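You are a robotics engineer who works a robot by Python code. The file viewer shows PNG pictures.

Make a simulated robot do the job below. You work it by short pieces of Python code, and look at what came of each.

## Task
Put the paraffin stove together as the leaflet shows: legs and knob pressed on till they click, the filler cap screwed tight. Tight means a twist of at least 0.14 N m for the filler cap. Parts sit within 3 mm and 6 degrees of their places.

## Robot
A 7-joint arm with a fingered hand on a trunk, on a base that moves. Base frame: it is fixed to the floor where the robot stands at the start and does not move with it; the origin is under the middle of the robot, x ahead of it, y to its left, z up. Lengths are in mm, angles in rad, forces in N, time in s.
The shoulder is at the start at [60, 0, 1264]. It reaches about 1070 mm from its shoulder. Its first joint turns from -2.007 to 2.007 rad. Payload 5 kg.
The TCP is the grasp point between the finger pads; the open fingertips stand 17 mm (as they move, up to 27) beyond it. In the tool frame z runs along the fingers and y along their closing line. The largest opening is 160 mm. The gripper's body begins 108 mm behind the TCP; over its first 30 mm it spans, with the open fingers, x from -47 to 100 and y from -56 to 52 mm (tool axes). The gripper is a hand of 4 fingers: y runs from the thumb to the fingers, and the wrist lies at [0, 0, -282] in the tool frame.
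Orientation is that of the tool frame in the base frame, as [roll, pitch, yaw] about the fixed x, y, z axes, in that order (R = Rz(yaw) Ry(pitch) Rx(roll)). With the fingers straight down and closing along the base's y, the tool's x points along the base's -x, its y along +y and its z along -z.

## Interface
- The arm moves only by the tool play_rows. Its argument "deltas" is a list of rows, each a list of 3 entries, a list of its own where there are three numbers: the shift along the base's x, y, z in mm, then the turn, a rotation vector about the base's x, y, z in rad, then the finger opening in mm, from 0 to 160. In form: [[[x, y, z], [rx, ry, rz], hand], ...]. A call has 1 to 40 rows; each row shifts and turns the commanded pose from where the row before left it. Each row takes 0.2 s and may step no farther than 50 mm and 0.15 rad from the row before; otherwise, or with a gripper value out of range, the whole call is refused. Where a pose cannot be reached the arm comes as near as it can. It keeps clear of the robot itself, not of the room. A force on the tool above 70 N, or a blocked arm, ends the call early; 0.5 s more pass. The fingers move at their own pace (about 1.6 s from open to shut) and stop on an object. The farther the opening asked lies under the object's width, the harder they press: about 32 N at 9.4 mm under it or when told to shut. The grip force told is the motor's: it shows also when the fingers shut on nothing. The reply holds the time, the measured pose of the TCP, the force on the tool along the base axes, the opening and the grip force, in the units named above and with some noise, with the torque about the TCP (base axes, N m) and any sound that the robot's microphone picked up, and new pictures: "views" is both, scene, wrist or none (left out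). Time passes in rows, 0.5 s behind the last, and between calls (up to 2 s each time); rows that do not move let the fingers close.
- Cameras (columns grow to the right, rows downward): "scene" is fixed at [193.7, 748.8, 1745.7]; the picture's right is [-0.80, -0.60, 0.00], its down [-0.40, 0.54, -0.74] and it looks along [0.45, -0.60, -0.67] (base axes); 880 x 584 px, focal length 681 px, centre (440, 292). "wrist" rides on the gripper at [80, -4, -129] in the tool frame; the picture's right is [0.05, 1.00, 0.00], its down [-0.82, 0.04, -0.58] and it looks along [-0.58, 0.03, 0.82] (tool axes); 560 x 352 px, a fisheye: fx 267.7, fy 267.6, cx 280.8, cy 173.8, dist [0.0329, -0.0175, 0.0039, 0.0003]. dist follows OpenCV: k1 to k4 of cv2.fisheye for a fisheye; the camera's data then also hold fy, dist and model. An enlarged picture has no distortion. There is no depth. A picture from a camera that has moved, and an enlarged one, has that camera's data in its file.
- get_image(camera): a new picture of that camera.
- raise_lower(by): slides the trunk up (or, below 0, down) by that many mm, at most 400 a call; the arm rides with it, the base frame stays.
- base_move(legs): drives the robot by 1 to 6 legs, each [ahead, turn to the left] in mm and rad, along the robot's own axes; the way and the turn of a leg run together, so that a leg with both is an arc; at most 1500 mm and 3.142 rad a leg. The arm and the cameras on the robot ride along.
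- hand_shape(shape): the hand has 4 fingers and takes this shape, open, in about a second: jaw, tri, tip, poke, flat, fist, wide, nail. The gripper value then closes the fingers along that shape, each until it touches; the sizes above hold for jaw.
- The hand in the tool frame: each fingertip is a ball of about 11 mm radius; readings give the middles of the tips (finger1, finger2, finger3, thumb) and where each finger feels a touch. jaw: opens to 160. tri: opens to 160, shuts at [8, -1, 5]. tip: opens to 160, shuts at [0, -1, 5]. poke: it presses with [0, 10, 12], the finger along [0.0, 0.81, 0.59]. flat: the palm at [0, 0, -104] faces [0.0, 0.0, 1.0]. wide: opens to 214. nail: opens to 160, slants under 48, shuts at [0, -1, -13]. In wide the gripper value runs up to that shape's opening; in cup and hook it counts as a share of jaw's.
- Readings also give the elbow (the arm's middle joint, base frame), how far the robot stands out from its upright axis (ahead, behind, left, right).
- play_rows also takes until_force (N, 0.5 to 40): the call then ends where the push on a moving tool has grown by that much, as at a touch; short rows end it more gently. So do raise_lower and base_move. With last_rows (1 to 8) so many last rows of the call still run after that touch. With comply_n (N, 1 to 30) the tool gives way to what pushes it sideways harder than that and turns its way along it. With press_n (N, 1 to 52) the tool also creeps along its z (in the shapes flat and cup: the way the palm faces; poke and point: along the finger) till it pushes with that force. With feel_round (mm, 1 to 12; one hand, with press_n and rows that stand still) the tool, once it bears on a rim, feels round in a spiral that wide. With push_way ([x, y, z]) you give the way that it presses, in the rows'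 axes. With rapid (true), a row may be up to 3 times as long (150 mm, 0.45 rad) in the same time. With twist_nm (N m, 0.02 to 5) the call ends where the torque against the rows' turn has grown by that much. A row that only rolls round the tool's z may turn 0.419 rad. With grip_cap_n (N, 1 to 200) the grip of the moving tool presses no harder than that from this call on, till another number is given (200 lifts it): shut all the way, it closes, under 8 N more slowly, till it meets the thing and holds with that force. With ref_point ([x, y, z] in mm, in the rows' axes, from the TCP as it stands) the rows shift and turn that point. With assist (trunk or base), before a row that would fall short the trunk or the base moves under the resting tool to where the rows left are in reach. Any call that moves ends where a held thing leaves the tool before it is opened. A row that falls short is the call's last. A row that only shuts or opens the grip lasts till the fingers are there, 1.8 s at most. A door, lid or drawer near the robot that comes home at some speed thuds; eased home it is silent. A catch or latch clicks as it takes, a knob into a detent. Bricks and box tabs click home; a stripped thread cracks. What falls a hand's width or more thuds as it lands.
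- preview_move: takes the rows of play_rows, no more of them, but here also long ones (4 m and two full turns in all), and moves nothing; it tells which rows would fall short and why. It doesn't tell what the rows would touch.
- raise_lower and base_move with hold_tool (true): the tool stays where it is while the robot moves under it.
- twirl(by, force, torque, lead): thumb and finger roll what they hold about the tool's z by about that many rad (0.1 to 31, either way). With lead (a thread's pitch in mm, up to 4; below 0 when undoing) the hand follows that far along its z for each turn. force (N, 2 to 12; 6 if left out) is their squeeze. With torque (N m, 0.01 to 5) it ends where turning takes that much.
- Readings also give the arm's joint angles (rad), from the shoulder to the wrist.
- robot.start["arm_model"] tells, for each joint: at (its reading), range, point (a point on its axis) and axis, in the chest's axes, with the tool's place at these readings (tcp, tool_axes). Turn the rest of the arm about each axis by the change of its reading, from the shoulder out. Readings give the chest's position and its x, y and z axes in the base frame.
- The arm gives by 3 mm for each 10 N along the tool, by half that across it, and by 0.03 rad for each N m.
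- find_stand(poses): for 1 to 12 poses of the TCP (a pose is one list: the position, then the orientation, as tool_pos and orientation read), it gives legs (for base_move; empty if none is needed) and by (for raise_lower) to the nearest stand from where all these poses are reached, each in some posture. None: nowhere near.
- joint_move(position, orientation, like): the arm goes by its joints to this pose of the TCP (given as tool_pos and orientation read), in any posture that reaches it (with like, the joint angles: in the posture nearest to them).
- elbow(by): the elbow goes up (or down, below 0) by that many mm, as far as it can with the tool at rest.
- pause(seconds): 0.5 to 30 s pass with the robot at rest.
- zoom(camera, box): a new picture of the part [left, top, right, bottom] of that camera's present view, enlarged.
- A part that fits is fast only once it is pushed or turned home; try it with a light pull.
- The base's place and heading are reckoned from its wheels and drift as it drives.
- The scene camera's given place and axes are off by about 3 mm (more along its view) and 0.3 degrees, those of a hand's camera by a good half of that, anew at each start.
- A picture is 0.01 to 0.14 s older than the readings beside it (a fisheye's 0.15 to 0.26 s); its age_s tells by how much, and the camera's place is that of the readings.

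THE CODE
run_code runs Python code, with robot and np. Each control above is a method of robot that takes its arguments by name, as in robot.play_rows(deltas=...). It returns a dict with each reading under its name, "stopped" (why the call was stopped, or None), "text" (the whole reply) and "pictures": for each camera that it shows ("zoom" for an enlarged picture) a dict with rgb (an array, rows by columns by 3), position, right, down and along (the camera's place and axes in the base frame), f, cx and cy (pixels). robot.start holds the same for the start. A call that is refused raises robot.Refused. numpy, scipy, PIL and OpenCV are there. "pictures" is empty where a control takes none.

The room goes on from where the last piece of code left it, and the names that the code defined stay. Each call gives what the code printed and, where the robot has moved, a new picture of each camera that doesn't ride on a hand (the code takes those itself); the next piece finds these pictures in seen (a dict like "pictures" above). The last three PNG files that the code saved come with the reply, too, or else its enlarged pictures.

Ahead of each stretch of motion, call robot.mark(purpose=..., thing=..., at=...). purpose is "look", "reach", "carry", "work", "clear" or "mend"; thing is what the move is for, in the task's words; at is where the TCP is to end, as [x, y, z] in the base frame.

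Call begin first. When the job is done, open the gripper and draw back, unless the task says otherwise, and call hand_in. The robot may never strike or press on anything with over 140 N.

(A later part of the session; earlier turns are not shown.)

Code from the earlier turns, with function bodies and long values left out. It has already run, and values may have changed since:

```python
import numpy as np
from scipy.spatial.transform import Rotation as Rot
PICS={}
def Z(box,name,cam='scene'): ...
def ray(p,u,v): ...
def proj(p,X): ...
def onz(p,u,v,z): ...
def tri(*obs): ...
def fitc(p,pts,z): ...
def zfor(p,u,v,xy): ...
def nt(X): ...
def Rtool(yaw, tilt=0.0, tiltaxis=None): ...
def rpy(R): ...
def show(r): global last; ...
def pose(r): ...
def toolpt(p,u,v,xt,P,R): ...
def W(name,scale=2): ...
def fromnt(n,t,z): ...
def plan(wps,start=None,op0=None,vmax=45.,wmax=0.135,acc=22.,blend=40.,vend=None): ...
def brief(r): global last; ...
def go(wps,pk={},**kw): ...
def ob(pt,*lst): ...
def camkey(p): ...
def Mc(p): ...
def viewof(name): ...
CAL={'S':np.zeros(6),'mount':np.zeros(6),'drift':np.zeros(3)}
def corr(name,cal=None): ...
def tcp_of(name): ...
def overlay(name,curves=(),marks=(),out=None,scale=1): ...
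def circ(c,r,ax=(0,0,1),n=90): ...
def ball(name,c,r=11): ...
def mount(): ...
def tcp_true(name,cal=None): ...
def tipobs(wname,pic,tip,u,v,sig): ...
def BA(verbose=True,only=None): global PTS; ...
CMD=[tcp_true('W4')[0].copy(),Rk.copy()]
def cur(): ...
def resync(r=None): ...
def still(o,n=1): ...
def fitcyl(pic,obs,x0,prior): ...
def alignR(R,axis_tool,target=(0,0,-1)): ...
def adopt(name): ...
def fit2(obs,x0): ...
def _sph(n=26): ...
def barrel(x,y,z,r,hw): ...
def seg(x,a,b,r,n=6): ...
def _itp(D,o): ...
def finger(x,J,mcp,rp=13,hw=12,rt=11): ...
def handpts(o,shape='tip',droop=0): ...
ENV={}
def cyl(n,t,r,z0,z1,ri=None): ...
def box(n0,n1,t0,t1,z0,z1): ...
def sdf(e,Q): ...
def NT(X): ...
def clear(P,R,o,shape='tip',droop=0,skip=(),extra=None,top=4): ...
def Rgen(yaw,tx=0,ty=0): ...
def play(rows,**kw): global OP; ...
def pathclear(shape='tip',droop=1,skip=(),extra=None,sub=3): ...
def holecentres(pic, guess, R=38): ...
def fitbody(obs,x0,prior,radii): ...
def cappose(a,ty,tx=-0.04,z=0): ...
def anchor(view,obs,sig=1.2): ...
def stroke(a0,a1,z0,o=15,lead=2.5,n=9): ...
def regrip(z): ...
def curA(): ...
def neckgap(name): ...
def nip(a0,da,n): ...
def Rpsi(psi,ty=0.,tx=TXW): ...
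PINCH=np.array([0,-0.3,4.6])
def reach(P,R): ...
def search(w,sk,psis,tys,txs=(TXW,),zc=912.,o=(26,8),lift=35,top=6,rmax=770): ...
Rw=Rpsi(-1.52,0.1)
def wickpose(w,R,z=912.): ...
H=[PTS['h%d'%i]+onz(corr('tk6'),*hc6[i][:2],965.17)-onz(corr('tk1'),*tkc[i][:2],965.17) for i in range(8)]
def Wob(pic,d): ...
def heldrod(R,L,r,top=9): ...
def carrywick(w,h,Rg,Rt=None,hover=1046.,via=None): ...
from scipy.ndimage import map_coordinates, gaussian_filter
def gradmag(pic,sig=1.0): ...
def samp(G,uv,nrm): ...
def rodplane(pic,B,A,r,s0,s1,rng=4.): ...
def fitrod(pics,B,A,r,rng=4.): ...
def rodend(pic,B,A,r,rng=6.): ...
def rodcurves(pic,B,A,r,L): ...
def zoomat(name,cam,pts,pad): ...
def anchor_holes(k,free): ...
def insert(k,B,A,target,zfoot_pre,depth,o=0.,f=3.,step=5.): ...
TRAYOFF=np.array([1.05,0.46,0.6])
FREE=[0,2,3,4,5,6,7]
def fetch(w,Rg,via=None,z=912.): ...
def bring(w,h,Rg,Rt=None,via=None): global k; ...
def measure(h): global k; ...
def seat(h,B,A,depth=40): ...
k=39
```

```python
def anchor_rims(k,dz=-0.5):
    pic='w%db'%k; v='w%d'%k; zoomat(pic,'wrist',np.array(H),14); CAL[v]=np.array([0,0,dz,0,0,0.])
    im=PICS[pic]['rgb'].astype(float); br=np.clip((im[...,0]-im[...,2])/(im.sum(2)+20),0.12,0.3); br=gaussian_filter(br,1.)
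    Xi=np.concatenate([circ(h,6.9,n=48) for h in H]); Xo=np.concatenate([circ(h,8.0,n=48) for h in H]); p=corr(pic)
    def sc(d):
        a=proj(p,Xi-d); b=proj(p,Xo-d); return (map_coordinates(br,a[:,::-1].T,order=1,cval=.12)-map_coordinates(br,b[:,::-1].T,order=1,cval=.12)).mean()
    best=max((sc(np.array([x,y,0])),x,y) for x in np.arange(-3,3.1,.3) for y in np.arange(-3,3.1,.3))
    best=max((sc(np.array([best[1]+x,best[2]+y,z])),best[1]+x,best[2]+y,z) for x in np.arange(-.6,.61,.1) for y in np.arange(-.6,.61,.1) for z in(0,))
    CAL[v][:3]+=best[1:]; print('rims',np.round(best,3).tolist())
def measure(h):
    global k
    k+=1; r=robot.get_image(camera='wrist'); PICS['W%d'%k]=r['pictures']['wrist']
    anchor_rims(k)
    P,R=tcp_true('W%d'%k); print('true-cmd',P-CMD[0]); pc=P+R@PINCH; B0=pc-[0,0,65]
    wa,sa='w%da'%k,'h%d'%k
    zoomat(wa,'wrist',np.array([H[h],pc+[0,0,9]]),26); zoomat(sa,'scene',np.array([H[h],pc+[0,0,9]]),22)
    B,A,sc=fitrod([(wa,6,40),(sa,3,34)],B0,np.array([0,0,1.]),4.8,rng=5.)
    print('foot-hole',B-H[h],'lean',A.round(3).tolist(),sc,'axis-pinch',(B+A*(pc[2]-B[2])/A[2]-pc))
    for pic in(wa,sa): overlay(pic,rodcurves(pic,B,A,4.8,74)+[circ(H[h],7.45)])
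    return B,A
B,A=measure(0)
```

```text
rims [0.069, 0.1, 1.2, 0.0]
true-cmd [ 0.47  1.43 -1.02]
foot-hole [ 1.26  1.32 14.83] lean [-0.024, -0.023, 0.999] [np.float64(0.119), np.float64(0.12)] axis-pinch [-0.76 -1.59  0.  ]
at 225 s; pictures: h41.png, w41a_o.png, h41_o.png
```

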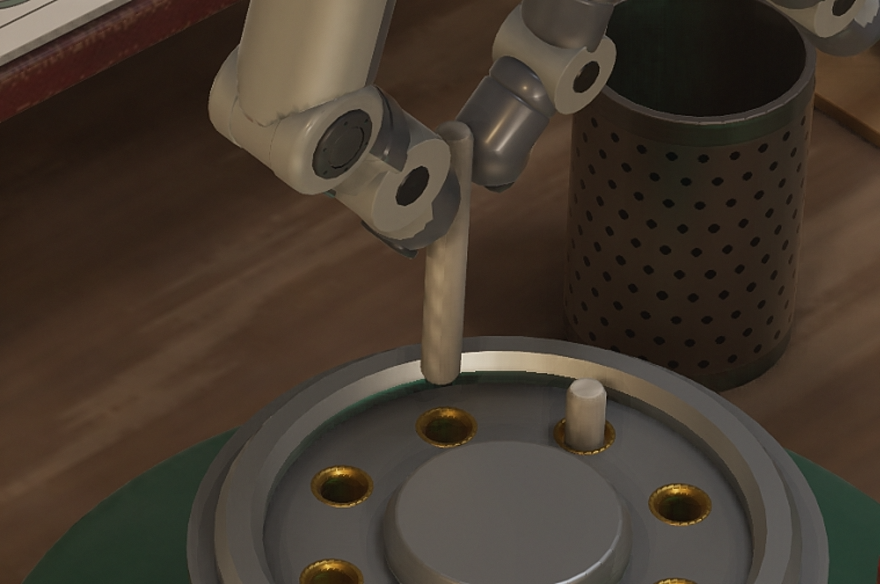

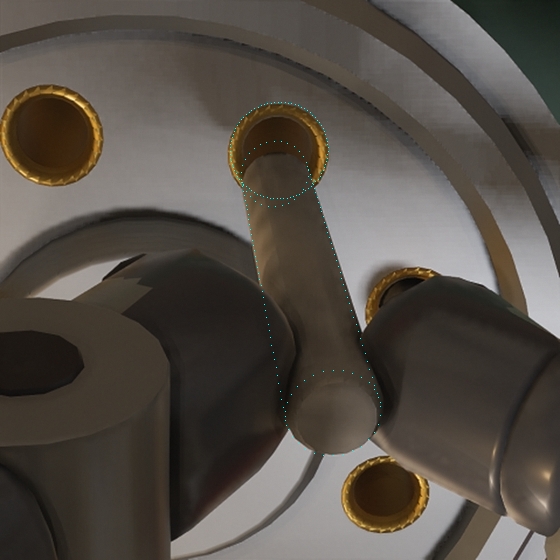

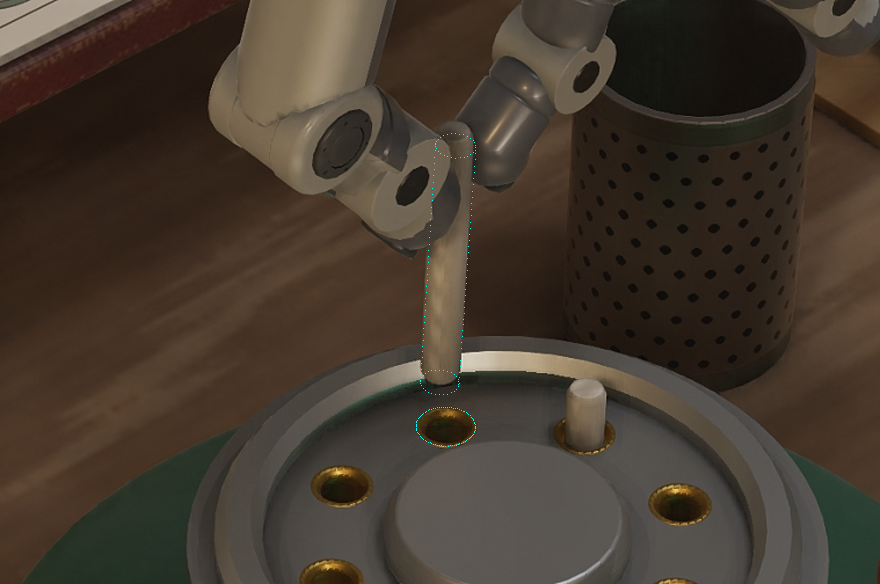

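```python
def samp(G,uv,nrm):
    gx,gy=G; sh=uv.shape[:-1]; co=[uv[...,1].ravel(),uv[...,0].ravel()]
    v=np.stack([map_coordinates(gx[...,c],co,order=1)*nrm[0]+map_coordinates(gy[...,c],co,order=1)*nrm[1] for c in range(3)],-1)
    return np.sqrt(np.linalg.norm(v,axis=-1)).reshape(sh)
def gradmag(pic,sig=1.6):
    im=np.log(PICS[pic]['rgb'].astype(float)+12)
    gx=np.stack([gaussian_filter(im[...,c],sig,order=(0,1)) for c in range(3)],-1); gy=np.stack([gaussian_filter(im[...,c],sig,order=(1,0)) for c in range(3)],-1)
    return gx,gy
for rr in(4.6,4.8,5.0):
    B1,A1,sc=fitrod([('w41a',6,40),('h41',3,34)],B,A,rr,rng=2.); print(rr,B1-H[0],A1.round(3).tolist(),sc)
B,A,sc=fitrod([('w41a',6,40),('h41',3,34)],B,A,4.8,rng=2.)
seat(0,B,A)
fetch('wf2',Rw); B,A=bring('wf2',2,Rw)
```

```text
4.6 [ 1.22  1.15 14.83] [-0.013, -0.028, 1.0] [np.float64(0.763), np.float64(0.804)]
4.8 [ 1.22  1.31 14.83] [-0.013, -0.022, 1.0] [np.float64(0.885), np.float64(0.887)]
5.0 [ 1.15  1.42 14.83] [-0.011, -0.025, 1.0] [np.float64(0.987), np.float64(0.893)]
time_s: 227.5 | tool_pos: [696.1, 4.0, 1003.4] | orientation: [3.047, -0.09, -0.164] | contact_force: [-0.5, 0.6, 0.5] | moment: [0.01, -0.01, -0.03] | grip_width: 8.0 | finger_force: 8.1 | fingertips: [[30.5, 94.2, 4.1], [0.2, 13.8, 6.1], [-30.7, 106.4, -0.2], [0.2, -13.7, 3.7]] | touch: [-, [-0.2, 6.7, 6.1], -, [1.5, -4.3, 4.9]] | joint angles: [-1.044, 0.445, -0.515, 2.234, 0.063, 0.548, 1.644] | joints allow a turn about the tool's z of: [2.793, -5.585]
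   meas-cmd [-2.3  -2.14  1.83] [-0.001, 0.001, -0.003]
foot now [698.7    4.42 932.  ]
time_s: 228.9 | tool_pos: [696.1, 3.9, 1003.8] | orientation: [3.047, -0.091, -0.164] | contact_force: [-0.1, -1.6, 0.1] | mean force: [-0.08, -0.15, 0.09] | moment: [0.01, 0.01, -0.01] | grip_width: 26.8 | finger_force: 0.1 | fingertips: [[29.4, 124.3, -14.1], [0.3, 23.5, 5.8], [-30.5, 123.3, -14.4], [0.5, -25.2, 4.3]] | joint angles: [-1.044, 0.445, -0.515, 2.234, 0.065, 0.548, 1.644] | joints allow a turn about the tool's z of: [2.793, -5.585]
   meas-cmd [-2.3  -2.24  2.23] [-0.001, -0.0, -0.003]
16 [(7.6, 16, 'wf3', 'th'), (12.6, 16, 'wb0', 'f1tip'), (13.5, 1, 'platering', 'thtip'), (16.2, 1, 'in0', 'f2tip'), (18.8, 1, 'in1', 'f2tip')] every row is in reach
time_s: 234.1 | tool_pos: [800.2, -414.9, 918.6] | orientation: [3.069, -0.104, -0.162] | contact_force: [1.0, -0.4, -0.2] | moment: [0.02, 0.0, 0.0] | grip_width: 8.2 | finger_force: 8.5 | fingertips: [[30.6, 110.4, -3.4], [-0.2, 12.3, 4.8], [-30.0, 114.0, -5.1], [0.1, -15.1, 3.9]] | touch: [-, [-1.3, 4.7, 5.5], -, [-0.3, -5.0, 5.5]] | joint angles: [-0.023, 0.913, -0.356, 1.588, 0.283, 0.689, 0.649] | joints allow a turn about the tool's z of: [2.967, -4.538]
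   meas-cmd [-1.01 -3.39  1.41] [-0.003, -0.004, 0.001]
16 [(4.0, 16, 'platering', 'held'), (7.5, 1, 'table', 'held'), (12.0, 1, 'wb0', 'f1tip'), (13.0, 16, 'plate', 'held'), (18.6, 1, 'sup1', 'held')] every row is in reach
time_s: 237.9 | tool_pos: [634.8, -7.7, 1051.4] | orientation: [3.069, -0.104, -0.164] | contact_force: [0.1, 0.7, -0.3] | moment: [0.04, 0.02, 0.0] | grip_width: 8.3 | finger_force: 8.1 | fingertips: [[30.3, 94.0, 4.8], [-0.2, 12.3, 4.8], [-30.4, 94.8, 4.9], [0.1, -15.1, 3.9]] | touch: [-, [-0.4, 4.7, 4.6], -, [-0.2, -4.8, 3.4]] | joint angles: [-1.009, 0.164, -0.456, 2.419, -0.218, 0.585, 1.857] | joints allow a turn about the tool's z of: [3.142, -5.061]
   meas-cmd [-0.3  -1.72  0.81] [-0.003, -0.004, -0.001]
rims [0.114, 0.7, 1.9, 0.0]
true-cmd [ 1.06 -0.11  1.07]
foot-hole [-1.24 -0.08 16.97] lean [0.006, -0.017, 1.0] [np.float64(0.627), np.float64(0.894)] axis-pinch [-1.92 -1.07  0.  ]
at 238 s; pictures: scene, h42.png, w42a_o.png, h42_o.png
```

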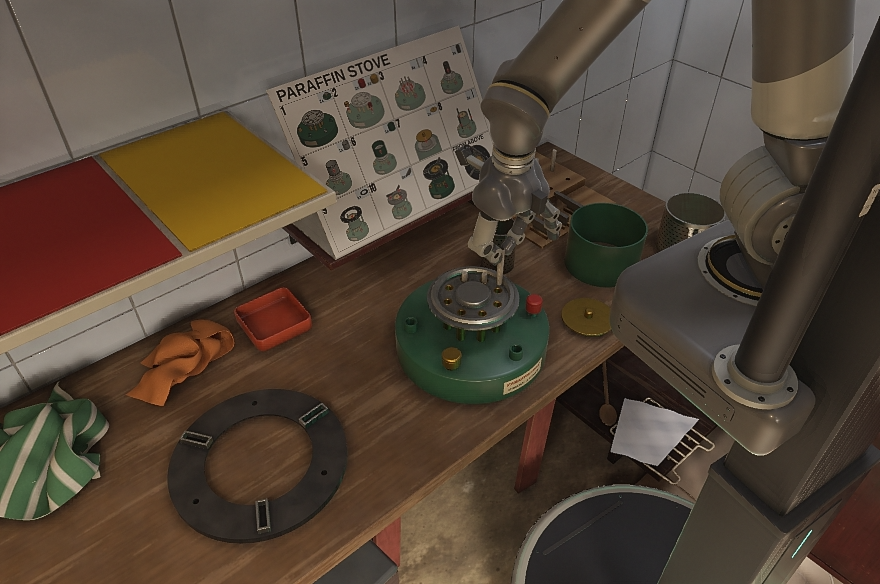

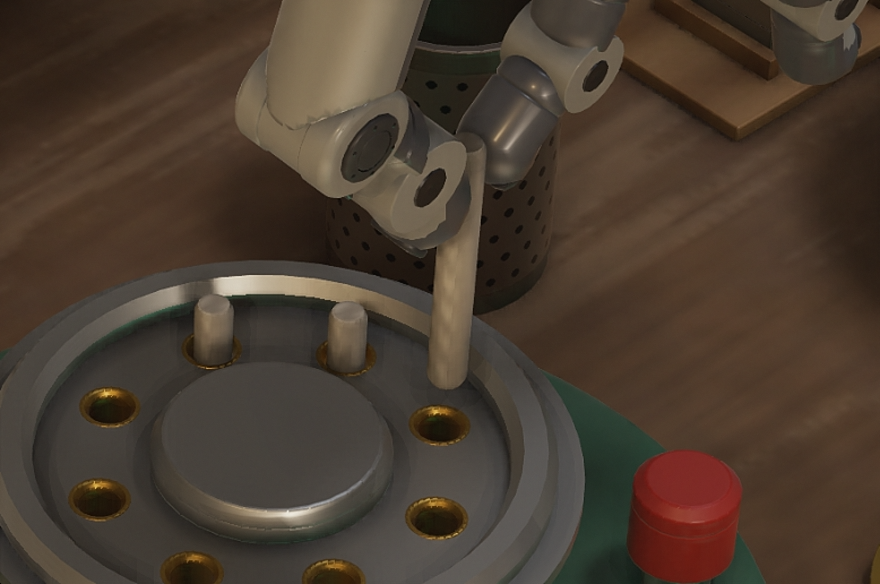

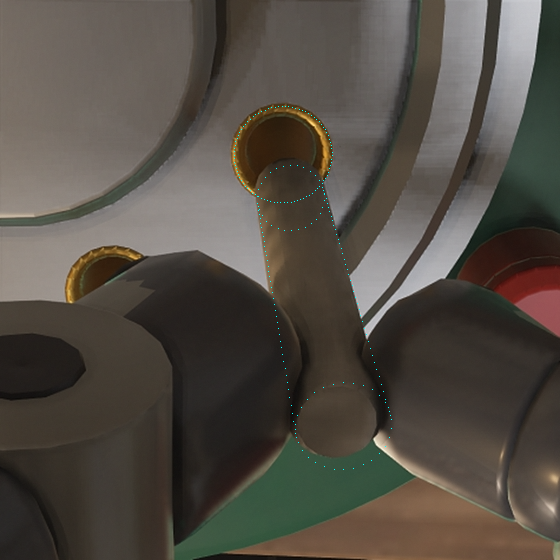

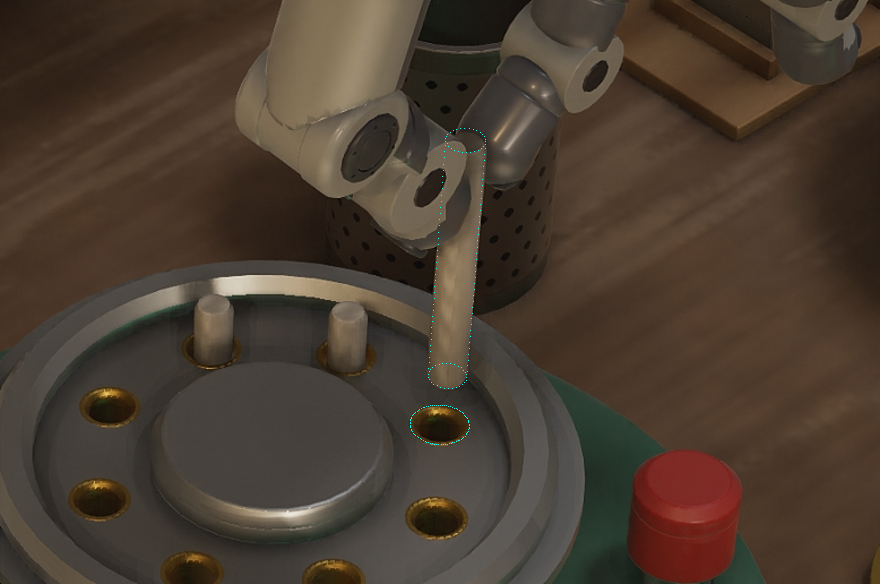

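```python
import types
def measure(h):
    global k
    k+=1; r=robot.get_image(camera='wrist'); PICS['W%d'%k]=r['pictures']['wrist']
    anchor_rims(k)
    P,R=tcp_true('W%d'%k); print('true-cmd',P-CMD[0]); pc=P+R@PINCH; B0=pc-[0,0,66]
    wa,sa='w%da'%k,'h%d'%k
    zoomat(wa,'wrist',np.array([H[h],pc+[0,0,9]]),26); zoomat(sa,'scene',np.array([H[h],pc+[0,0,9]]),22)
    B,A,sc=fitrod([(wa,6,40),(sa,3,34)],B0,np.array([0,0,1.]),5.0,rng=5.)
    print('foot-hole',B-H[h],'lean',A.round(3).tolist(),sc,'axis-pinch',(B+A*(pc[2]-B[2])/A[2]-pc))
    for pic in(wa,sa): overlay(pic,rodcurves(pic,B,A,5.0,74)+[circ(H[h],7.45)])
    return B,A
seat(2,B,A)
fetch('wb0',Rw,z=911.); B,A=bring('wb0',7,Rw)
```

```text
time_s: 240.5 | tool_pos: [636.2, -7.1, 1001.1] | orientation: [3.057, -0.117, -0.17] | contact_force: [-0.2, 0.6, 0.5] | moment: [-0.03, 0.04, -0.03] | grip_width: 8.5 | finger_force: 7.5 | fingertips: [[30.3, 94.0, 4.8], [-0.2, 12.3, 4.8], [-30.4, 94.8, 4.9], [0.1, -15.1, 3.9]] | touch: [-, [-1.1, 5.3, 5.5], -, [-1.0, -5.2, 3.1]] | joint angles: [-0.972, 0.309, -0.407, 2.436, -0.112, 0.401, 1.888] | joints allow a turn about the tool's z of: [2.793, -5.76]
   meas-cmd [-0.77 -2.29 -0.48] [0.0, -0.008, -0.008]
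foot now [635.55  -6.08 932.  ]
time_s: 242.0 | tool_pos: [636.2, -7.0, 1001.5] | orientation: [3.057, -0.117, -0.17] | contact_force: [0.0, 0.4, 0.1] | mean force: [-0.23, 0.21, 0.1] | moment: [-0.03, 0.01, -0.03] | grip_width: 26.0 | finger_force: 0.1 | fingertips: [[30.2, 122.3, -13.9], [-0.3, 23.6, 5.5], [-30.7, 124.0, -13.4], [-0.2, -26.4, 4.7]] | joint angles: [-0.974, 0.307, -0.407, 2.436, -0.112, 0.401, 1.89] | joints allow a turn about the tool's z of: [2.793, -5.76]
   meas-cmd [-0.77 -2.19 -0.08] [0.0, -0.008, -0.008]
19 [(6.9, 19, 'wb1', 'th'), (13.6, 1, 'platering', 'thtip'), (16.2, 1, 'in2', 'f2tip'), (22.4, 19, 'leg0', 'palm'), (22.6, 1, 'plate', 'thtip')] every row is in reach
time_s: 247.9 | tool_pos: [822.5, -542.9, 916.7] | orientation: [3.071, -0.102, -0.168] | contact_force: [-0.6, 0.0, -0.5] | moment: [0.0, 0.01, 0.01] | grip_width: 7.5 | finger_force: 7.5 | fingertips: [[30.3, 112.3, -5.1], [-0.1, 13.0, 5.9], [-29.2, 109.5, -3.2], [-0.1, -15.1, 3.8]] | touch: [-, [-0.6, 5.2, 5.0], -, [-0.5, -4.8, 5.3]] | joint angles: [0.202, 1.114, -0.302, 1.143, 0.11, 0.942, 0.579] | joints allow a turn about the tool's z of: [2.967, -4.014]
   meas-cmd [-1.76 -3.3   0.51] [-0.001, -0.002, -0.005]
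20 [(4.0, 20, 'platering', 'held'), (6.4, 1, 'table', 'held'), (13.0, 20, 'plate', 'held'), (20.3, 1, 'wb1', 'th'), (24.3, 1, 'leg0', 'palm')] every row is in reach
time_s: 252.3 | tool_pos: [706.6, 35.0, 1052.2] | orientation: [3.073, -0.102, -0.169] | contact_force: [-0.2, -0.4, 0.2] | moment: [-0.03, 0.01, -0.02] | grip_width: 6.9 | finger_force: 8.3 | fingertips: [[29.9, 94.9, 4.4], [-0.1, 13.8, 5.8], [-29.7, 98.7, 3.0], [-0.1, -15.1, 3.8]] | touch: [-, [0.5, 6.0, 4.4], -, [0.7, -4.5, 5.0]] | joint angles: [-0.937, 0.323, -0.332, 2.183, -0.183, 0.684, 1.843] | joints allow a turn about the tool's z of: [2.967, -5.411]
   meas-cmd [ 0.59 -3.13  1.61] [0.001, -0.003, -0.006]
rims [0.068, -0.1, -0.6, 0.0]
true-cmd [ 0.79 -0.7   0.79]
foot-hole [ 2.81  0.6  15.63] lean [-0.014, -0.037, 0.999] [np.float64(0.791), np.float64(0.688)] axis-pinch [ 1.09 -1.11  0.  ]
at 252 s; pictures: scene, h43.png, w43a_o.png, h43_o.png
```

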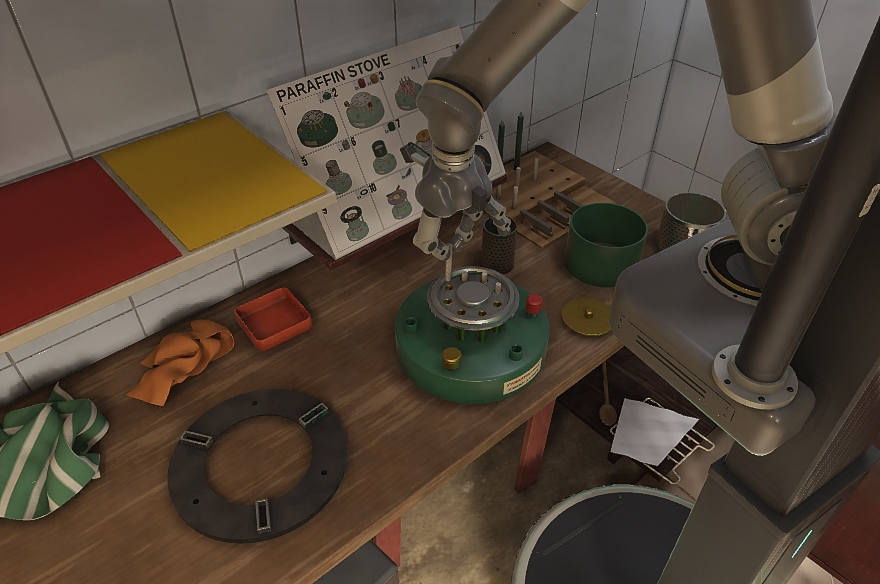

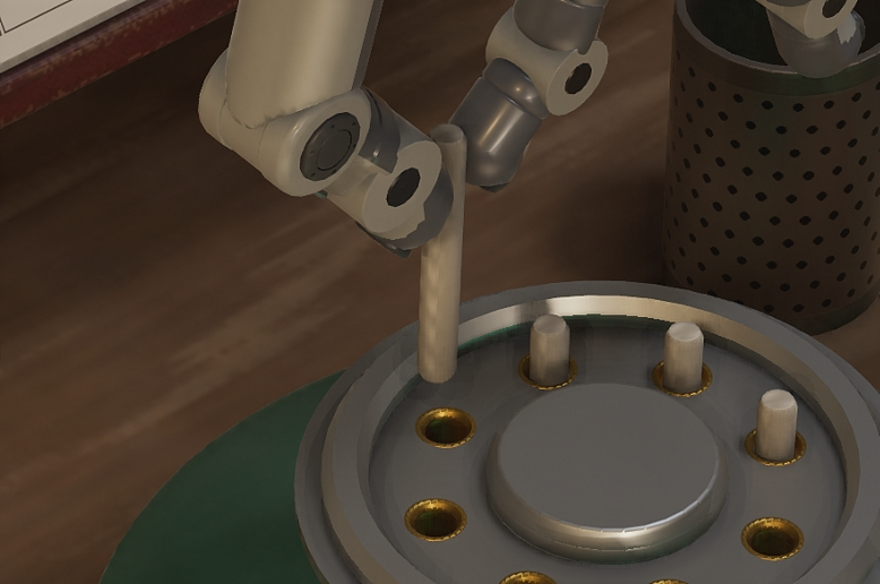

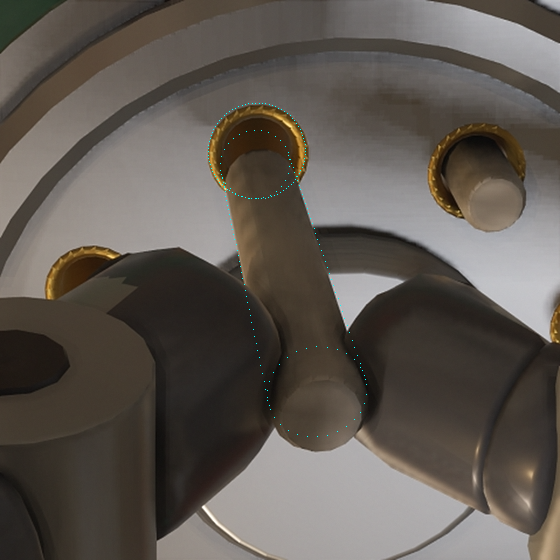

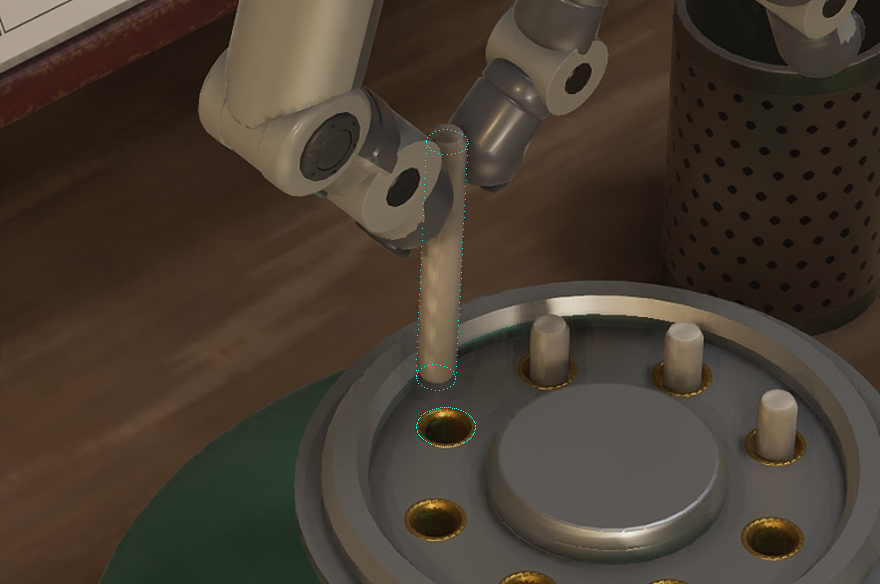

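```python
seat(7,B+[-0.6,0,0],A)
Rw=Rpsi(-1.52,0.1,-0.085)
fetch('wb1',Rw,z=911.5); B,A=bring('wb1',6,Rw)
```

```text
time_s: 254.9 | tool_pos: [704.0, 39.1, 1003.8] | orientation: [3.034, -0.095, -0.165] | contact_force: [-0.3, -0.1, 0.5] | moment: [0.0, -0.02, 0.0] | grip_width: 6.9 | finger_force: 7.7 | fingertips: [[29.9, 94.9, 4.4], [-0.1, 13.8, 5.8], [-29.7, 98.7, 3.0], [-0.1, -15.1, 3.8]] | touch: [-, [0.7, 5.9, 4.7], -, [1.1, -2.9, 5.3]] | joint angles: [-0.949, 0.443, -0.319, 2.183, -0.155, 0.578, 1.908] | joints allow a turn about the tool's z of: [2.618, -5.585]
   meas-cmd [-1.56 -0.32  1.2 ] [0.001, -0.003, -0.006]
foot now [706.45  38.03 932.  ]
time_s: 256.4 | tool_pos: [704.0, 39.2, 1004.1] | orientation: [3.034, -0.097, -0.165] | contact_force: [-0.7, -1.3, -0.7] | mean force: [0.04, 0.09, 0.11] | moment: [0.01, 0.01, 0.0] | grip_width: 26.2 | finger_force: 0.1 | fingertips: [[29.9, 123.1, -13.4], [0.2, 24.4, 5.0], [-29.5, 122.5, -12.2], [0.0, -25.2, 3.9]] | joint angles: [-0.949, 0.442, -0.321, 2.183, -0.155, 0.576, 1.908] | joints allow a turn about the tool's z of: [2.618, -5.585]
   meas-cmd [-1.56 -0.22  1.5 ] [0.001, -0.005, -0.006]
18 [(6.9, 18, 'wb2', 'th'), (13.0, 1, 'in0', 'f2tip'), (14.4, 1, 'platering', 'thtip'), (16.9, 1, 'in7', 'thtip'), (16.9, 18, 'leg0', 'cam')] every row is in reach
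time_s: 262.1 | tool_pos: [835.3, -482.4, 917.2] | orientation: [3.059, -0.102, -0.161] | contact_force: [0.4, -0.6, 0.2] | moment: [-0.03, -0.02, 0.02] | grip_width: 7.9 | finger_force: 7.6 | fingertips: [[30.0, 114.1, -5.8], [0.2, 11.7, 4.9], [-29.5, 113.2, -5.0], [-0.2, -16.3, 3.5]] | touch: [-, [-0.7, 2.9, 5.4], -, [0.3, -6.2, 4.0]] | joint angles: [0.133, 1.033, -0.248, 1.293, 0.061, 0.834, 0.719] | joints allow a turn about the tool's z of: [2.967, -4.363]
   meas-cmd [-1.68 -1.55  0.51] [0.002, -0.003, 0.001]
19 [(4.0, 19, 'platering', 'held'), (7.0, 1, 'table', 'held'), (13.0, 19, 'plate', 'held'), (18.9, 1, 'leg0', 'cam'), (20.5, 1, 'wb2', 'th')] every row is in reach
time_s: 266.3 | tool_pos: [689.0, 66.7, 1050.7] | orientation: [3.057, -0.102, -0.161] | contact_force: [-0.5, -0.4, 0.3] | moment: [0.02, -0.04, 0.0] | grip_width: 8.0 | finger_force: 8.4 | fingertips: [[29.7, 100.0, 2.9], [0.2, 11.7, 4.9], [-29.5, 99.0, 3.3], [-0.1, -16.3, 3.1]] | touch: [-, [-1.1, 3.0, 4.7], -, [-0.3, -6.0, 4.5]] | joint angles: [-0.946, 0.307, -0.241, 2.201, -0.272, 0.695, 2.0] | joints allow a turn about the tool's z of: [2.269, -5.585]
   meas-cmd [ 1.28 -0.88  0.11] [0.0, -0.002, 0.001]
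rims [0.064, 0.3, 1.7, 0.0]
true-cmd [1.21 1.02 0.37]
foot-hole [ 1.72  1.17 15.2 ] lean [-0.001, 0.012, 1.0] [np.float64(0.837), np.float64(0.55)] axis-pinch [0.45 0.92 0.  ]
at 266 s; pictures: scene, h44.png, w44a_o.png, h44_o.png
```

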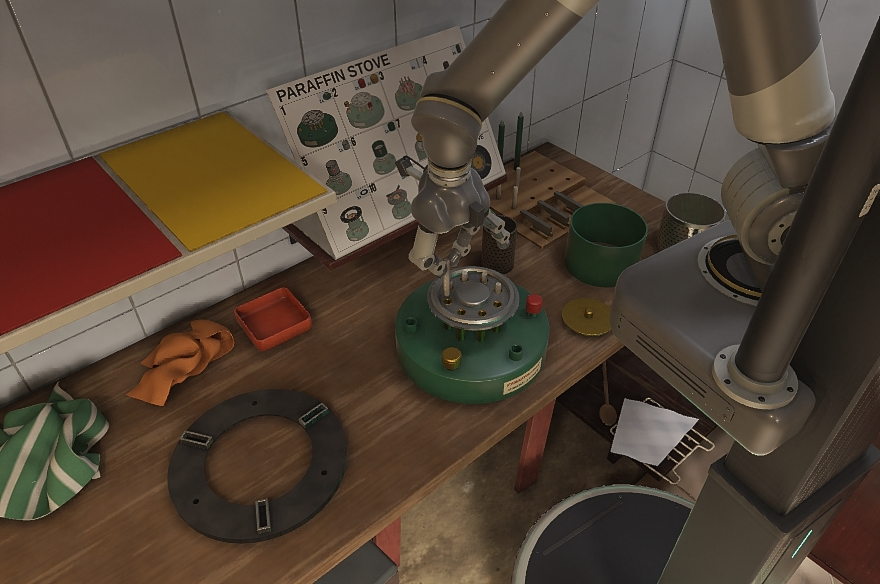

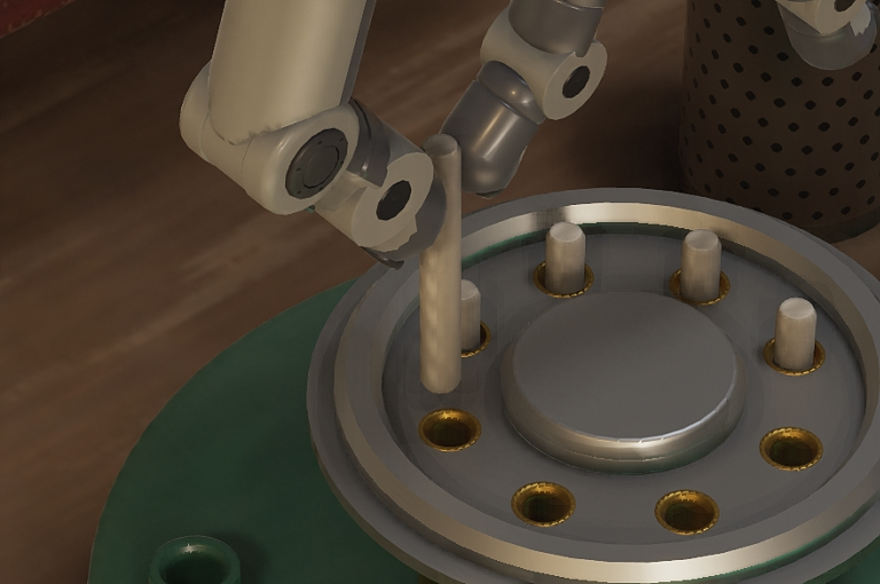

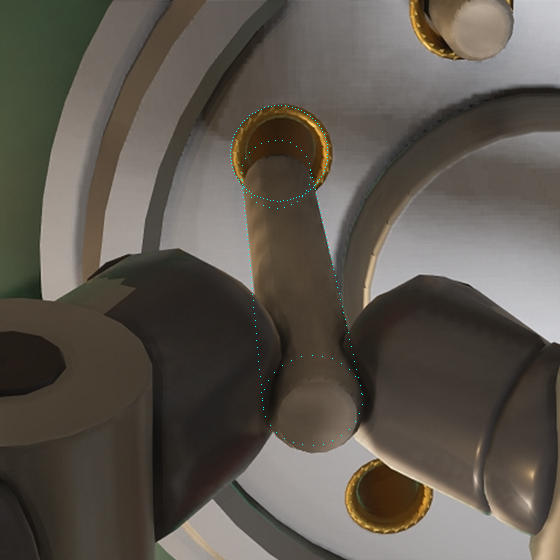

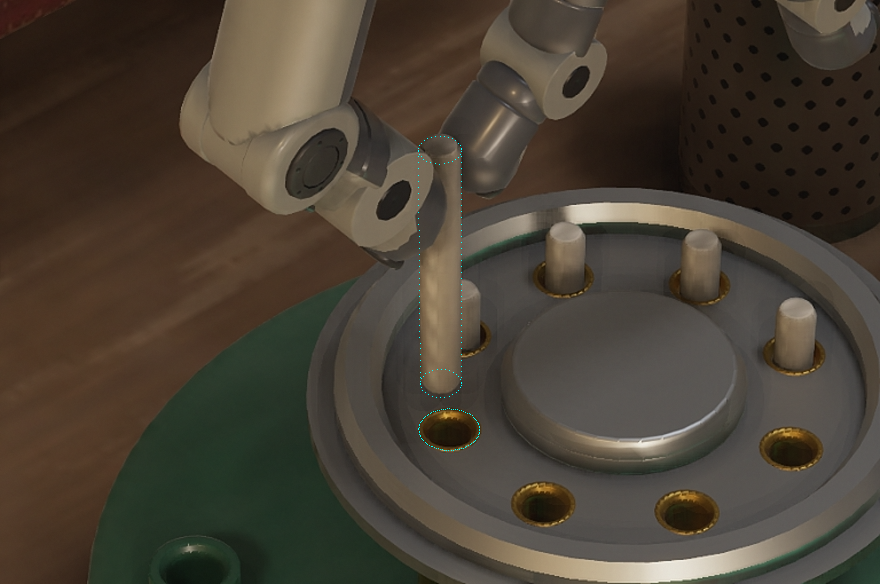

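```python
seat(6,B+[-0.4,0,0],A)
Rw=Rpsi(-1.52,0.1,-0.08)
fetch('wb2',Rw,z=911.5); B,A=bring('wb2',5,Rw)
```

```text
time_s: 269.0 | tool_pos: [686.5, 64.5, 1004.3] | orientation: [3.07, -0.102, -0.163] | contact_force: [1.0, -1.2, -0.8] | moment: [0.0, -0.03, 0.0] | grip_width: 8.0 | finger_force: 8.2 | fingertips: [[29.7, 100.0, 2.9], [0.2, 11.7, 4.9], [-29.5, 99.0, 3.3], [-0.1, -16.3, 3.1]] | touch: [-, [-0.7, 4.0, 5.1], -, [0.8, -6.5, 3.5]] | joint angles: [-0.918, 0.405, -0.22, 2.229, -0.195, 0.538, 2.018] | joints allow a turn about the tool's z of: [2.618, -5.76]
   meas-cmd [-1.16 -2.1   1.72] [0.001, -0.005, -0.0]
foot now [688.16  67.41 932.  ]
time_s: 270.5 | tool_pos: [686.6, 64.6, 1004.5] | orientation: [3.071, -0.102, -0.163] | contact_force: [0.2, 0.7, -0.1] | mean force: [0.12, 0.02, -0.17] | moment: [-0.03, 0.0, -0.02] | grip_width: 26.2 | finger_force: 0.1 | fingertips: [[30.5, 120.7, -10.5], [0.2, 23.2, 6.5], [-30.2, 123.0, -12.5], [0.1, -26.2, 4.1]] | joint angles: [-0.918, 0.405, -0.22, 2.229, -0.195, 0.538, 2.018] | joints allow a turn about the tool's z of: [2.618, -5.76]
   meas-cmd [-1.06 -2.    1.92] [0.002, -0.005, -0.0]
18 [(7.3, 18, 'wb3', 'th'), (10.3, 13, 'leaflet', 'th'), (12.0, 16, 'leg0', 'f1'), (15.1, 1, 'platering', 'thtip'), (16.1, 1, 'in6', 'thtip')] every row is in reach
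time_s: 276.2 | tool_pos: [849.7, -424.0, 916.6] | orientation: [3.062, -0.103, -0.169] | contact_force: [-0.1, -0.2, -0.1] | moment: [0.03, -0.01, -0.01] | grip_width: 7.3 | finger_force: 8.1 | fingertips: [[29.3, 112.9, -6.1], [-0.2, 10.8, 5.9], [-30.2, 108.0, -1.9], [0.0, -16.7, 3.5]] | touch: [-, [-0.8, 2.5, 5.5], -, [0.0, -6.8, 4.6]] | joint angles: [0.059, 0.983, -0.213, 1.395, 0.026, 0.768, 0.852] | joints allow a turn about the tool's z of: [2.967, -4.538]
   meas-cmd [-0.37 -2.32 -0.09] [0.0, -0.003, -0.007]
19 [(4.0, 19, 'platering', 'held'), (6.9, 1, 'table', 'held'), (12.5, 1, 'leg0', 'f1'), (13.0, 19, 'plate', 'held'), (16.4, 5, 'leaflet', 'th')] every row is in reach
time_s: 280.5 | tool_pos: [654.6, 73.5, 1050.9] | orientation: [3.062, -0.103, -0.169] | contact_force: [-0.2, -0.6, -0.6] | moment: [-0.01, -0.02, 0.03] | grip_width: 7.3 | finger_force: 7.7 | fingertips: [[29.7, 95.0, 3.7], [-0.2, 10.8, 5.9], [-29.9, 98.5, 2.9], [0.5, -16.6, 3.6]] | touch: [-, [-0.9, 2.8, 5.7], -, [-0.9, -6.9, 4.2]] | joint angles: [-0.878, 0.243, -0.112, 2.286, -0.353, 0.674, 2.136] | joints allow a turn about the tool's z of: [1.745, -5.585]
   meas-cmd [ 0.63 -1.94  0.31] [0.0, -0.003, -0.007]
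rims [0.092, -0.3, 1.1, 0.0]
true-cmd [ 0.91 -0.21  0.38]
foot-hole [ 0.87  0.54 15.16] lean [-0.0, 0.006, 1.0] [np.float64(0.772), np.float64(0.714)] axis-pinch [-0.06  1.15  0.  ]
at 280 s; pictures: scene, h45.png, w45a_o.png, h45_o.png
```

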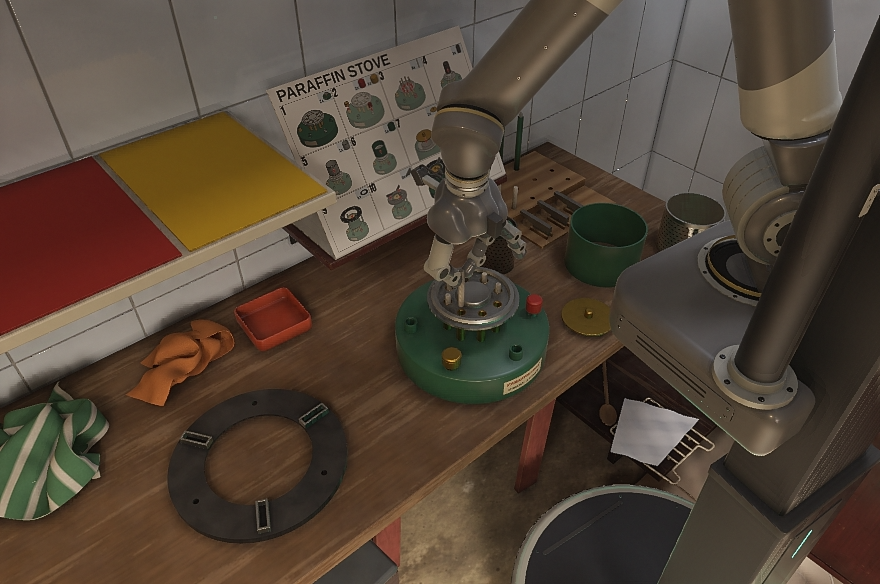

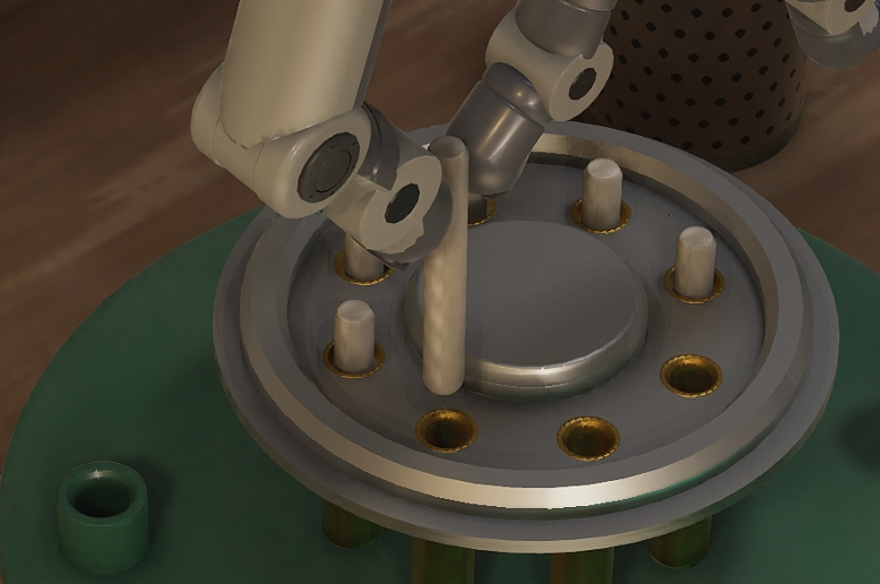

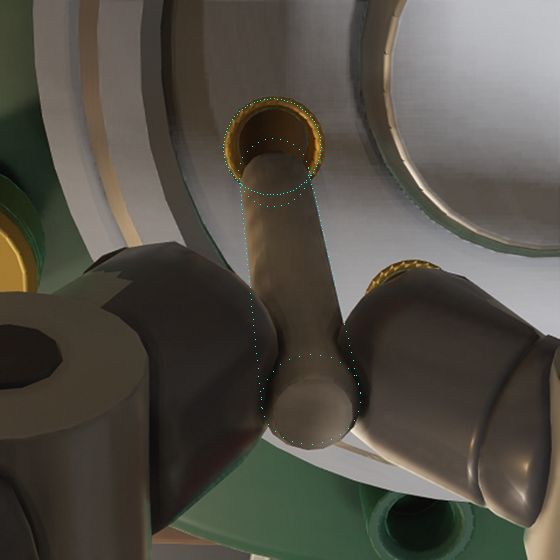

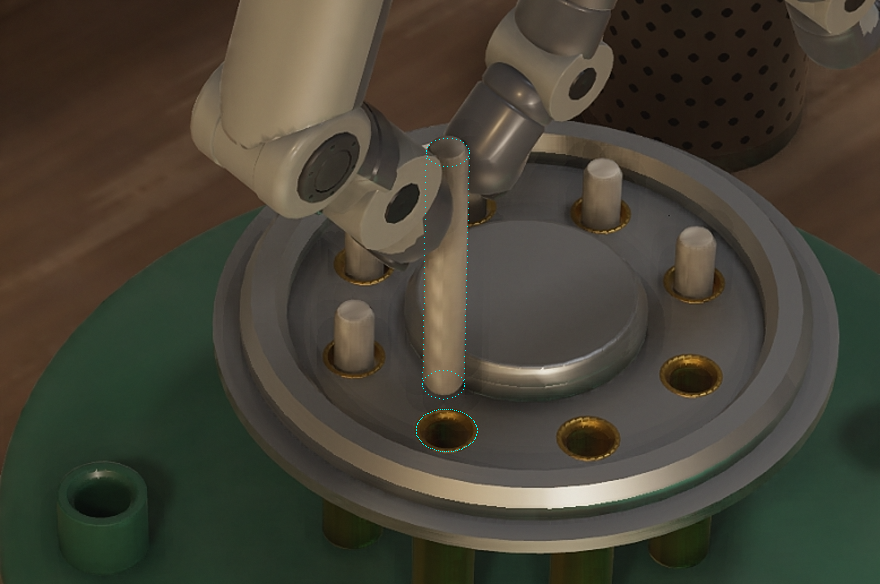

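```python
seat(5,B+[-0.4,0,0],A)
print('wf3'); 
for x in search('wf3',['wf3'],np.arange(-4.2,-2.0,0.1),np.arange(-0.9,0.1,0.1),txs=(-0.08,),lift=26,top=6): print(x)
print('wb3')
for x in search('wb3',['wf3','wb3'],np.arange(-4.3,-3.0,0.07),np.arange(-1.2,-0.2,0.1),txs=(-0.08,0.05,0.15),lift=25,top=10): print(x)
for x in search('wb3',['wf3','wb3'],np.arange(-1.9,-0.7,0.1),np.arange(0.8,1.5,0.1),txs=(-0.08,0.05,),lift=25,top=5): print(x)
for psi,ty in((-3.8,-0.9),(-3.9,-1.0),(-3.7,-0.8)):
    R=Rpsi(psi,ty,-0.08); P=wickpose('wb3',R); print(psi,ty,clear(P,R,26,skip=['wf3','wb3'],top=3),clear(P+[0,0,25],R,8,droop=1,skip=['wf3','wb3'],top=3))
```

```text
time_s: 283.1 | tool_pos: [653.2, 72.9, 1003.1] | orientation: [3.062, -0.103, -0.169] | contact_force: [0.0, -0.1, 0.6] | moment: [-0.01, 0.01, 0.0] | grip_width: 7.3 | finger_force: 8.0 | fingertips: [[29.7, 95.0, 3.7], [-0.2, 10.8, 5.9], [-30.2, 96.2, 3.6], [0.5, -16.6, 3.6]] | touch: [-, [-1.3, 2.6, 4.4], -, [-0.5, -6.4, 4.5]] | joint angles: [-0.885, 0.354, -0.119, 2.304, -0.325, 0.522, 2.204] | joints allow a turn about the tool's z of: [2.094, -5.76]
   meas-cmd [-1.22 -1.37  0.52] [-0.006, -0.004, -0.007]
foot now [654.41  75.3  932.  ]
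time_s: 284.6 | tool_pos: [653.1, 73.1, 1003.0] | orientation: [3.062, -0.103, -0.169] | contact_force: [-0.6, 0.1, -0.7] | mean force: [-0.07, -0.41, 0.28] | moment: [-0.02, 0.0, -0.01] | grip_width: 26.3 | finger_force: 0.0 | fingertips: [[30.2, 122.6, -14.1], [0.1, 23.1, 5.6], [-29.4, 123.5, -14.2], [-0.2, -25.2, 4.5]] | joint angles: [-0.885, 0.354, -0.119, 2.304, -0.325, 0.522, 2.204] | joints allow a turn about the tool's z of: [2.094, -5.76]
   meas-cmd [-1.32 -1.17  0.42] [-0.006, -0.004, -0.007]
wf3
(19.5, -3.8, -0.9, -0.08, 'wb3', 'thtip', 609)
(19.2, -3.8, -0.8, -0.08, 'leaflet', 'f3tip', 605)
(17.4, -3.7, -0.9, -0.08, 'wb3', 'thtip', 631)
(17.3, -3.7, -0.8, -0.08, 'wb3', 'thtip', 625)
(17.3, -3.8, -0.7, -0.08, 'inner', 'f3tip', 603)
(17.2, -3.7, -0.7, -0.08, 'wb3', 'thtip', 622)
wb3
(5.0, -3.67, -0.9, 0.15, 'shelf', 'f3', 637)
(4.7, -3.6, -0.8, 0.15, 'leaflet', 'f3', 641)
(3.8, -3.25, -0.5, 0.15, 'leg1', 'th', 668)
(3.7, -3.32, -0.4, 0.05, 'leg1', 'th', 672)
(3.6, -3.67, -1.0, 0.15, 'sup2', 'f1', 648)
(3.5, -3.6, -1.1, 0.05, 'shelf', 'f3tip', 690)
(3.3, -3.6, -0.9, 0.15, 'sup2', 'f1', 652)
(3.3, -3.74, -1.0, 0.15, 'leaflet', 'f3', 632)
(3.1, -3.32, -0.4, 0.15, 'sup2', 'f1tip', 647)
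(3.0, -3.6, -1.0, 0.05, 'shelf', 'f3tip', 679)
(0.5, -1.2, 1.2, -0.08, 'shelf', 'th', 528)
(-0.7, -1.0, 1.0, 0.05, 'leg0', 'f1tip', 572)
(-0.9, -1.0, 0.9, 0.05, 'leg1', 'f1tip', 571)
(-1.0, -1.0, 0.8, 0.05, 'leg1', 'f1tip', 574)
(-1.3, -1.3, 1.2, -0.08, 'shelf', 'th', 510)
-3.8 -0.9 [(-1.6, 'shelf', 'f3'), (1.5, 'leaflet', 'f3'), (13.1, 'leg1', 'th')] [(-15.4, 'shelf', 'f3tip'), (-6.2, 'leaflet', 'f3tip'), (16.3, 'leg1', 'th')]
-3.9 -1.0 [(-4.2, 'shelf', 'f3'), (3.5, 'leaflet', 'f3'), (18.6, 'sup0', 'cam')] [(-17.7, 'shelf', 'f3tip'), (-6.9, 'leaflet', 'f3'), (26.3, 'leg1', 'th')]
-3.7 -0.8 [(0.8, 'shelf', 'f3'), (2.8, 'leg1', 'th'), (3.8, 'leaflet', 'f3')] [(-10.4, 'shelf', 'f3tip'), (-5.8, 'leaflet', 'f3tip'), (7.4, 'leg1', 'th')]
at 285 s; pictures: scene
```

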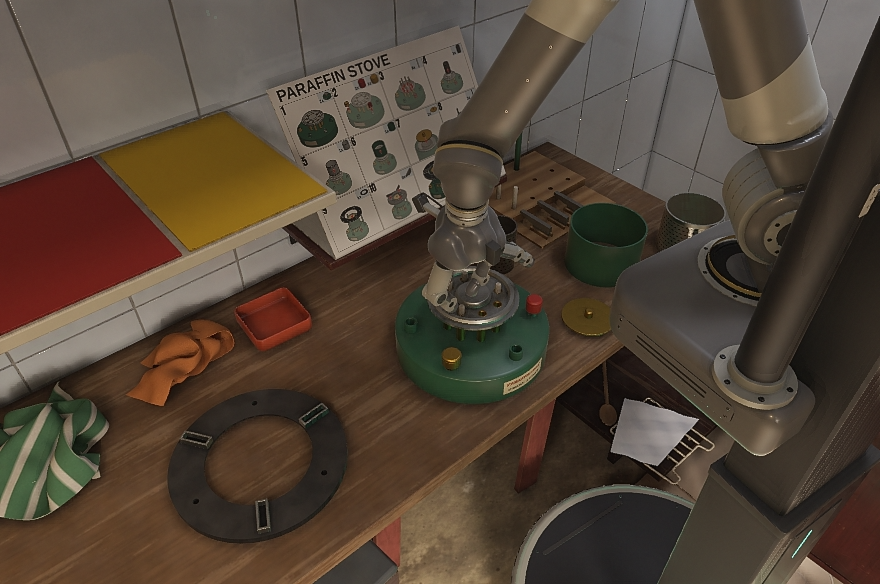

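```python
from scipy.optimize import minimize
def wscore(w,sk,x,zc=912.5,o=(20,8),lift=24,det=False):
    R=Rpsi(x[0],x[1],x[2]); P=wickpose(w,R,zc)
    m=[clear(P,R,o[0],droop=0,skip=sk,top=2),clear(P,R,o[1],droop=0.6,skip=sk,top=2),clear(P+[0,0,lift],R,o[1],droop=0.6,skip=sk,top=2),clear(P+[0,0,lift],R,o[1],droop=1,skip=sk,top=2)]
    return m if det else min(a[0][0] for a in m)
rng=np.random.default_rng(0); out=[]
for x0 in([-3.3,-0.4,0.05],[-3.62,-0.85,0.1],[-1.05,0.9,0.0],[-1.3,1.2,-0.08],[-0.8,0.7,0],[-3.5,-0.6,0.1],[-2.7,-0.3,0.1]):
    x=np.array(x0); f=wscore('wb3',['wf3','wb3'],x)
    for it in range(160):
        y=x+rng.normal(size=3)*[.08,.08,.04]*(1 if it<90 else .4); y[2]=np.clip(y[2],-0.2,0.1); y[1]=np.clip(y[1],-1.1,1.3)
        g=wscore('wb3',['wf3','wb3'],y)
        if g>f: x,f=y,g
    print(f,x.round(3).tolist(),sorted(sum(wscore('wb3',['wf3','wb3'],x,det=True),[]))[:4])
```

```text
5.5 [-3.334, -0.38, 0.097] [(5.5, 'leg2', 'th'), (6.0, 'leg2', 'th'), (6.0, 'leg2', 'th'), (6.0, 'leg2', 'th')]
6.1 [-3.575, -0.984, 0.1] [(6.1, 'sup2', 'f1'), (6.2, 'leaflet', 'f3'), (6.4, 'leaflet', 'f3'), (7.3, 'leg1', 'th')]
-0.1 [-0.995, 0.922, 0.1] [(-0.1, 'leg1', 'f1tip'), (0.7, 'leg0', 'f1tip'), (5.2, 'block', 'f3tip'), (8.6, 'shelf', 'th')]
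6.8 [-1.19, 1.18, -0.2] [(6.8, 'shelf', 'th'), (6.8, 'shelf', 'th'), (6.9, 'leg0', 'f1tip'), (8.4, 'leg1', 'f1tip')]
0.5 [-1.043, 0.762, 0.095] [(0.5, 'leg1', 'f1tip'), (1.0, 'leg0', 'f1tip'), (1.4, 'shelf', 'th'), (4.5, 'shelf', 'th')]
6.1 [-3.564, -1.038, 0.078] [(6.1, 'sup2', 'f1'), (6.4, 'leg1', 'th'), (7.0, 'shelf', 'f3tip'), (7.5, 'sup2', 'f1')]
2.5 [-2.557, -0.128, 0.1] [(2.5, 'leg1', 'cam'), (2.5, 'leg1', 'cam'), (3.4, 'leaflet', 'palm'), (3.4, 'leaflet', 'palm')]
at 285 s; pictures: none, as the robot has not moved
```

```python
R7=Rpsi(-3.68,-0.55,-0.075); G=wickpose('wf3',R7,911.5)+TRAYOFF; P=CMD[0].copy()
via7=[(P+[0,0,45],None,26,30),(fromnt(720,-120,1040),Rpsi(-2.9,-0.35,-0.075),26,120),(G+fromnt(-22,-30,85),R7,26,30),(G+[0,0,26],R7,26,15)]
rows=plan(via7+[(G,R7,26)],op0=26,vend=10,wmax=0.147); print(len(rows),pathclear(droop=0,skip=('wf3',)),robot.preview_move(deltas=rows)['text'])
Rt7=Rpsi(-2.5,-0.55,-0.075); T=np.r_[H[3][:2],1046]-Rt7@PINCH
back7=[(G+[0,0,30],R7,0,8),(G+fromnt(-25,-30,100),R7,0,40),(fromnt(740,-110,1075),Rpsi(-3.2,-0.55,-0.075),0,120)]
rows2=plan(back7+[(T+[0,0,30],Rt7,0,40),(T,Rt7,0),(T-[0,0,44],Rt7,0)],start=(G,R7),op0=0,acc=14); print(len(rows2),pathclear(skip=('wf3','block','lowtray','plate','platering','tank'),extra=heldrod(R7,74,5)))
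def merge(rows,n=2):
    out=[]
    for i in range(0,len(rows),n):
        Q=Rot.identity()
        for x in rows[i:i+n]: Q=Rot.from_rotvec(x[1])*Q
        out.append([list(map(float,np.sum([x[0] for x in rows[i:i+n]],0))),list(map(float,Q.as_rotvec())),rows[min(i+n,len(rows))-1][2]])
    return out
print(robot.preview_move(deltas=merge(rows+rows2))['text'])
print(clear(T-[0,0,44],Rt7,26,droop=1))
```

```text
22 [(13.7, 22, 'wb3', 'th'), (15.1, 1, 'platering', 'thtip'), (16.0, 1, 'in5', 'thtip'), (21.2, 22, 'inner', 'f3tip'), (23.9, 20, 'leaflet', 'f2')] every row is in reach
fingertips at the last pose, as now bent (base frame): [[699.0, -294.0, 923.0], [797.0, -337.0, 914.0], [736.0, -258.0, 954.0], [831.0, -371.0, 912.0]]
18 [(9.4, 1, 'table', 'held'), (18.4, 1, 'wb3', 'th'), (18.9, 2, 'sup2', 'held'), (19.2, 2, 'leaflet', 'f3tip'), (24.8, 16, 'in2', 'held')]
every row is in reach
fingertips at the last pose, as now bent (base frame): [[517.0, -60.0, 1013.0], [595.0, 13.0, 1004.0], [499.0, -12.0, 1044.0], [639.0, 32.0, 1002.0]]
[(15.0, 'platering', 'thtip'), (24.0, 'plate', 'thtip'), (28.2, 'in2', 'thtip'), (34.5, 'in5', 'thtip')]
at 285 s; pictures: scene
```

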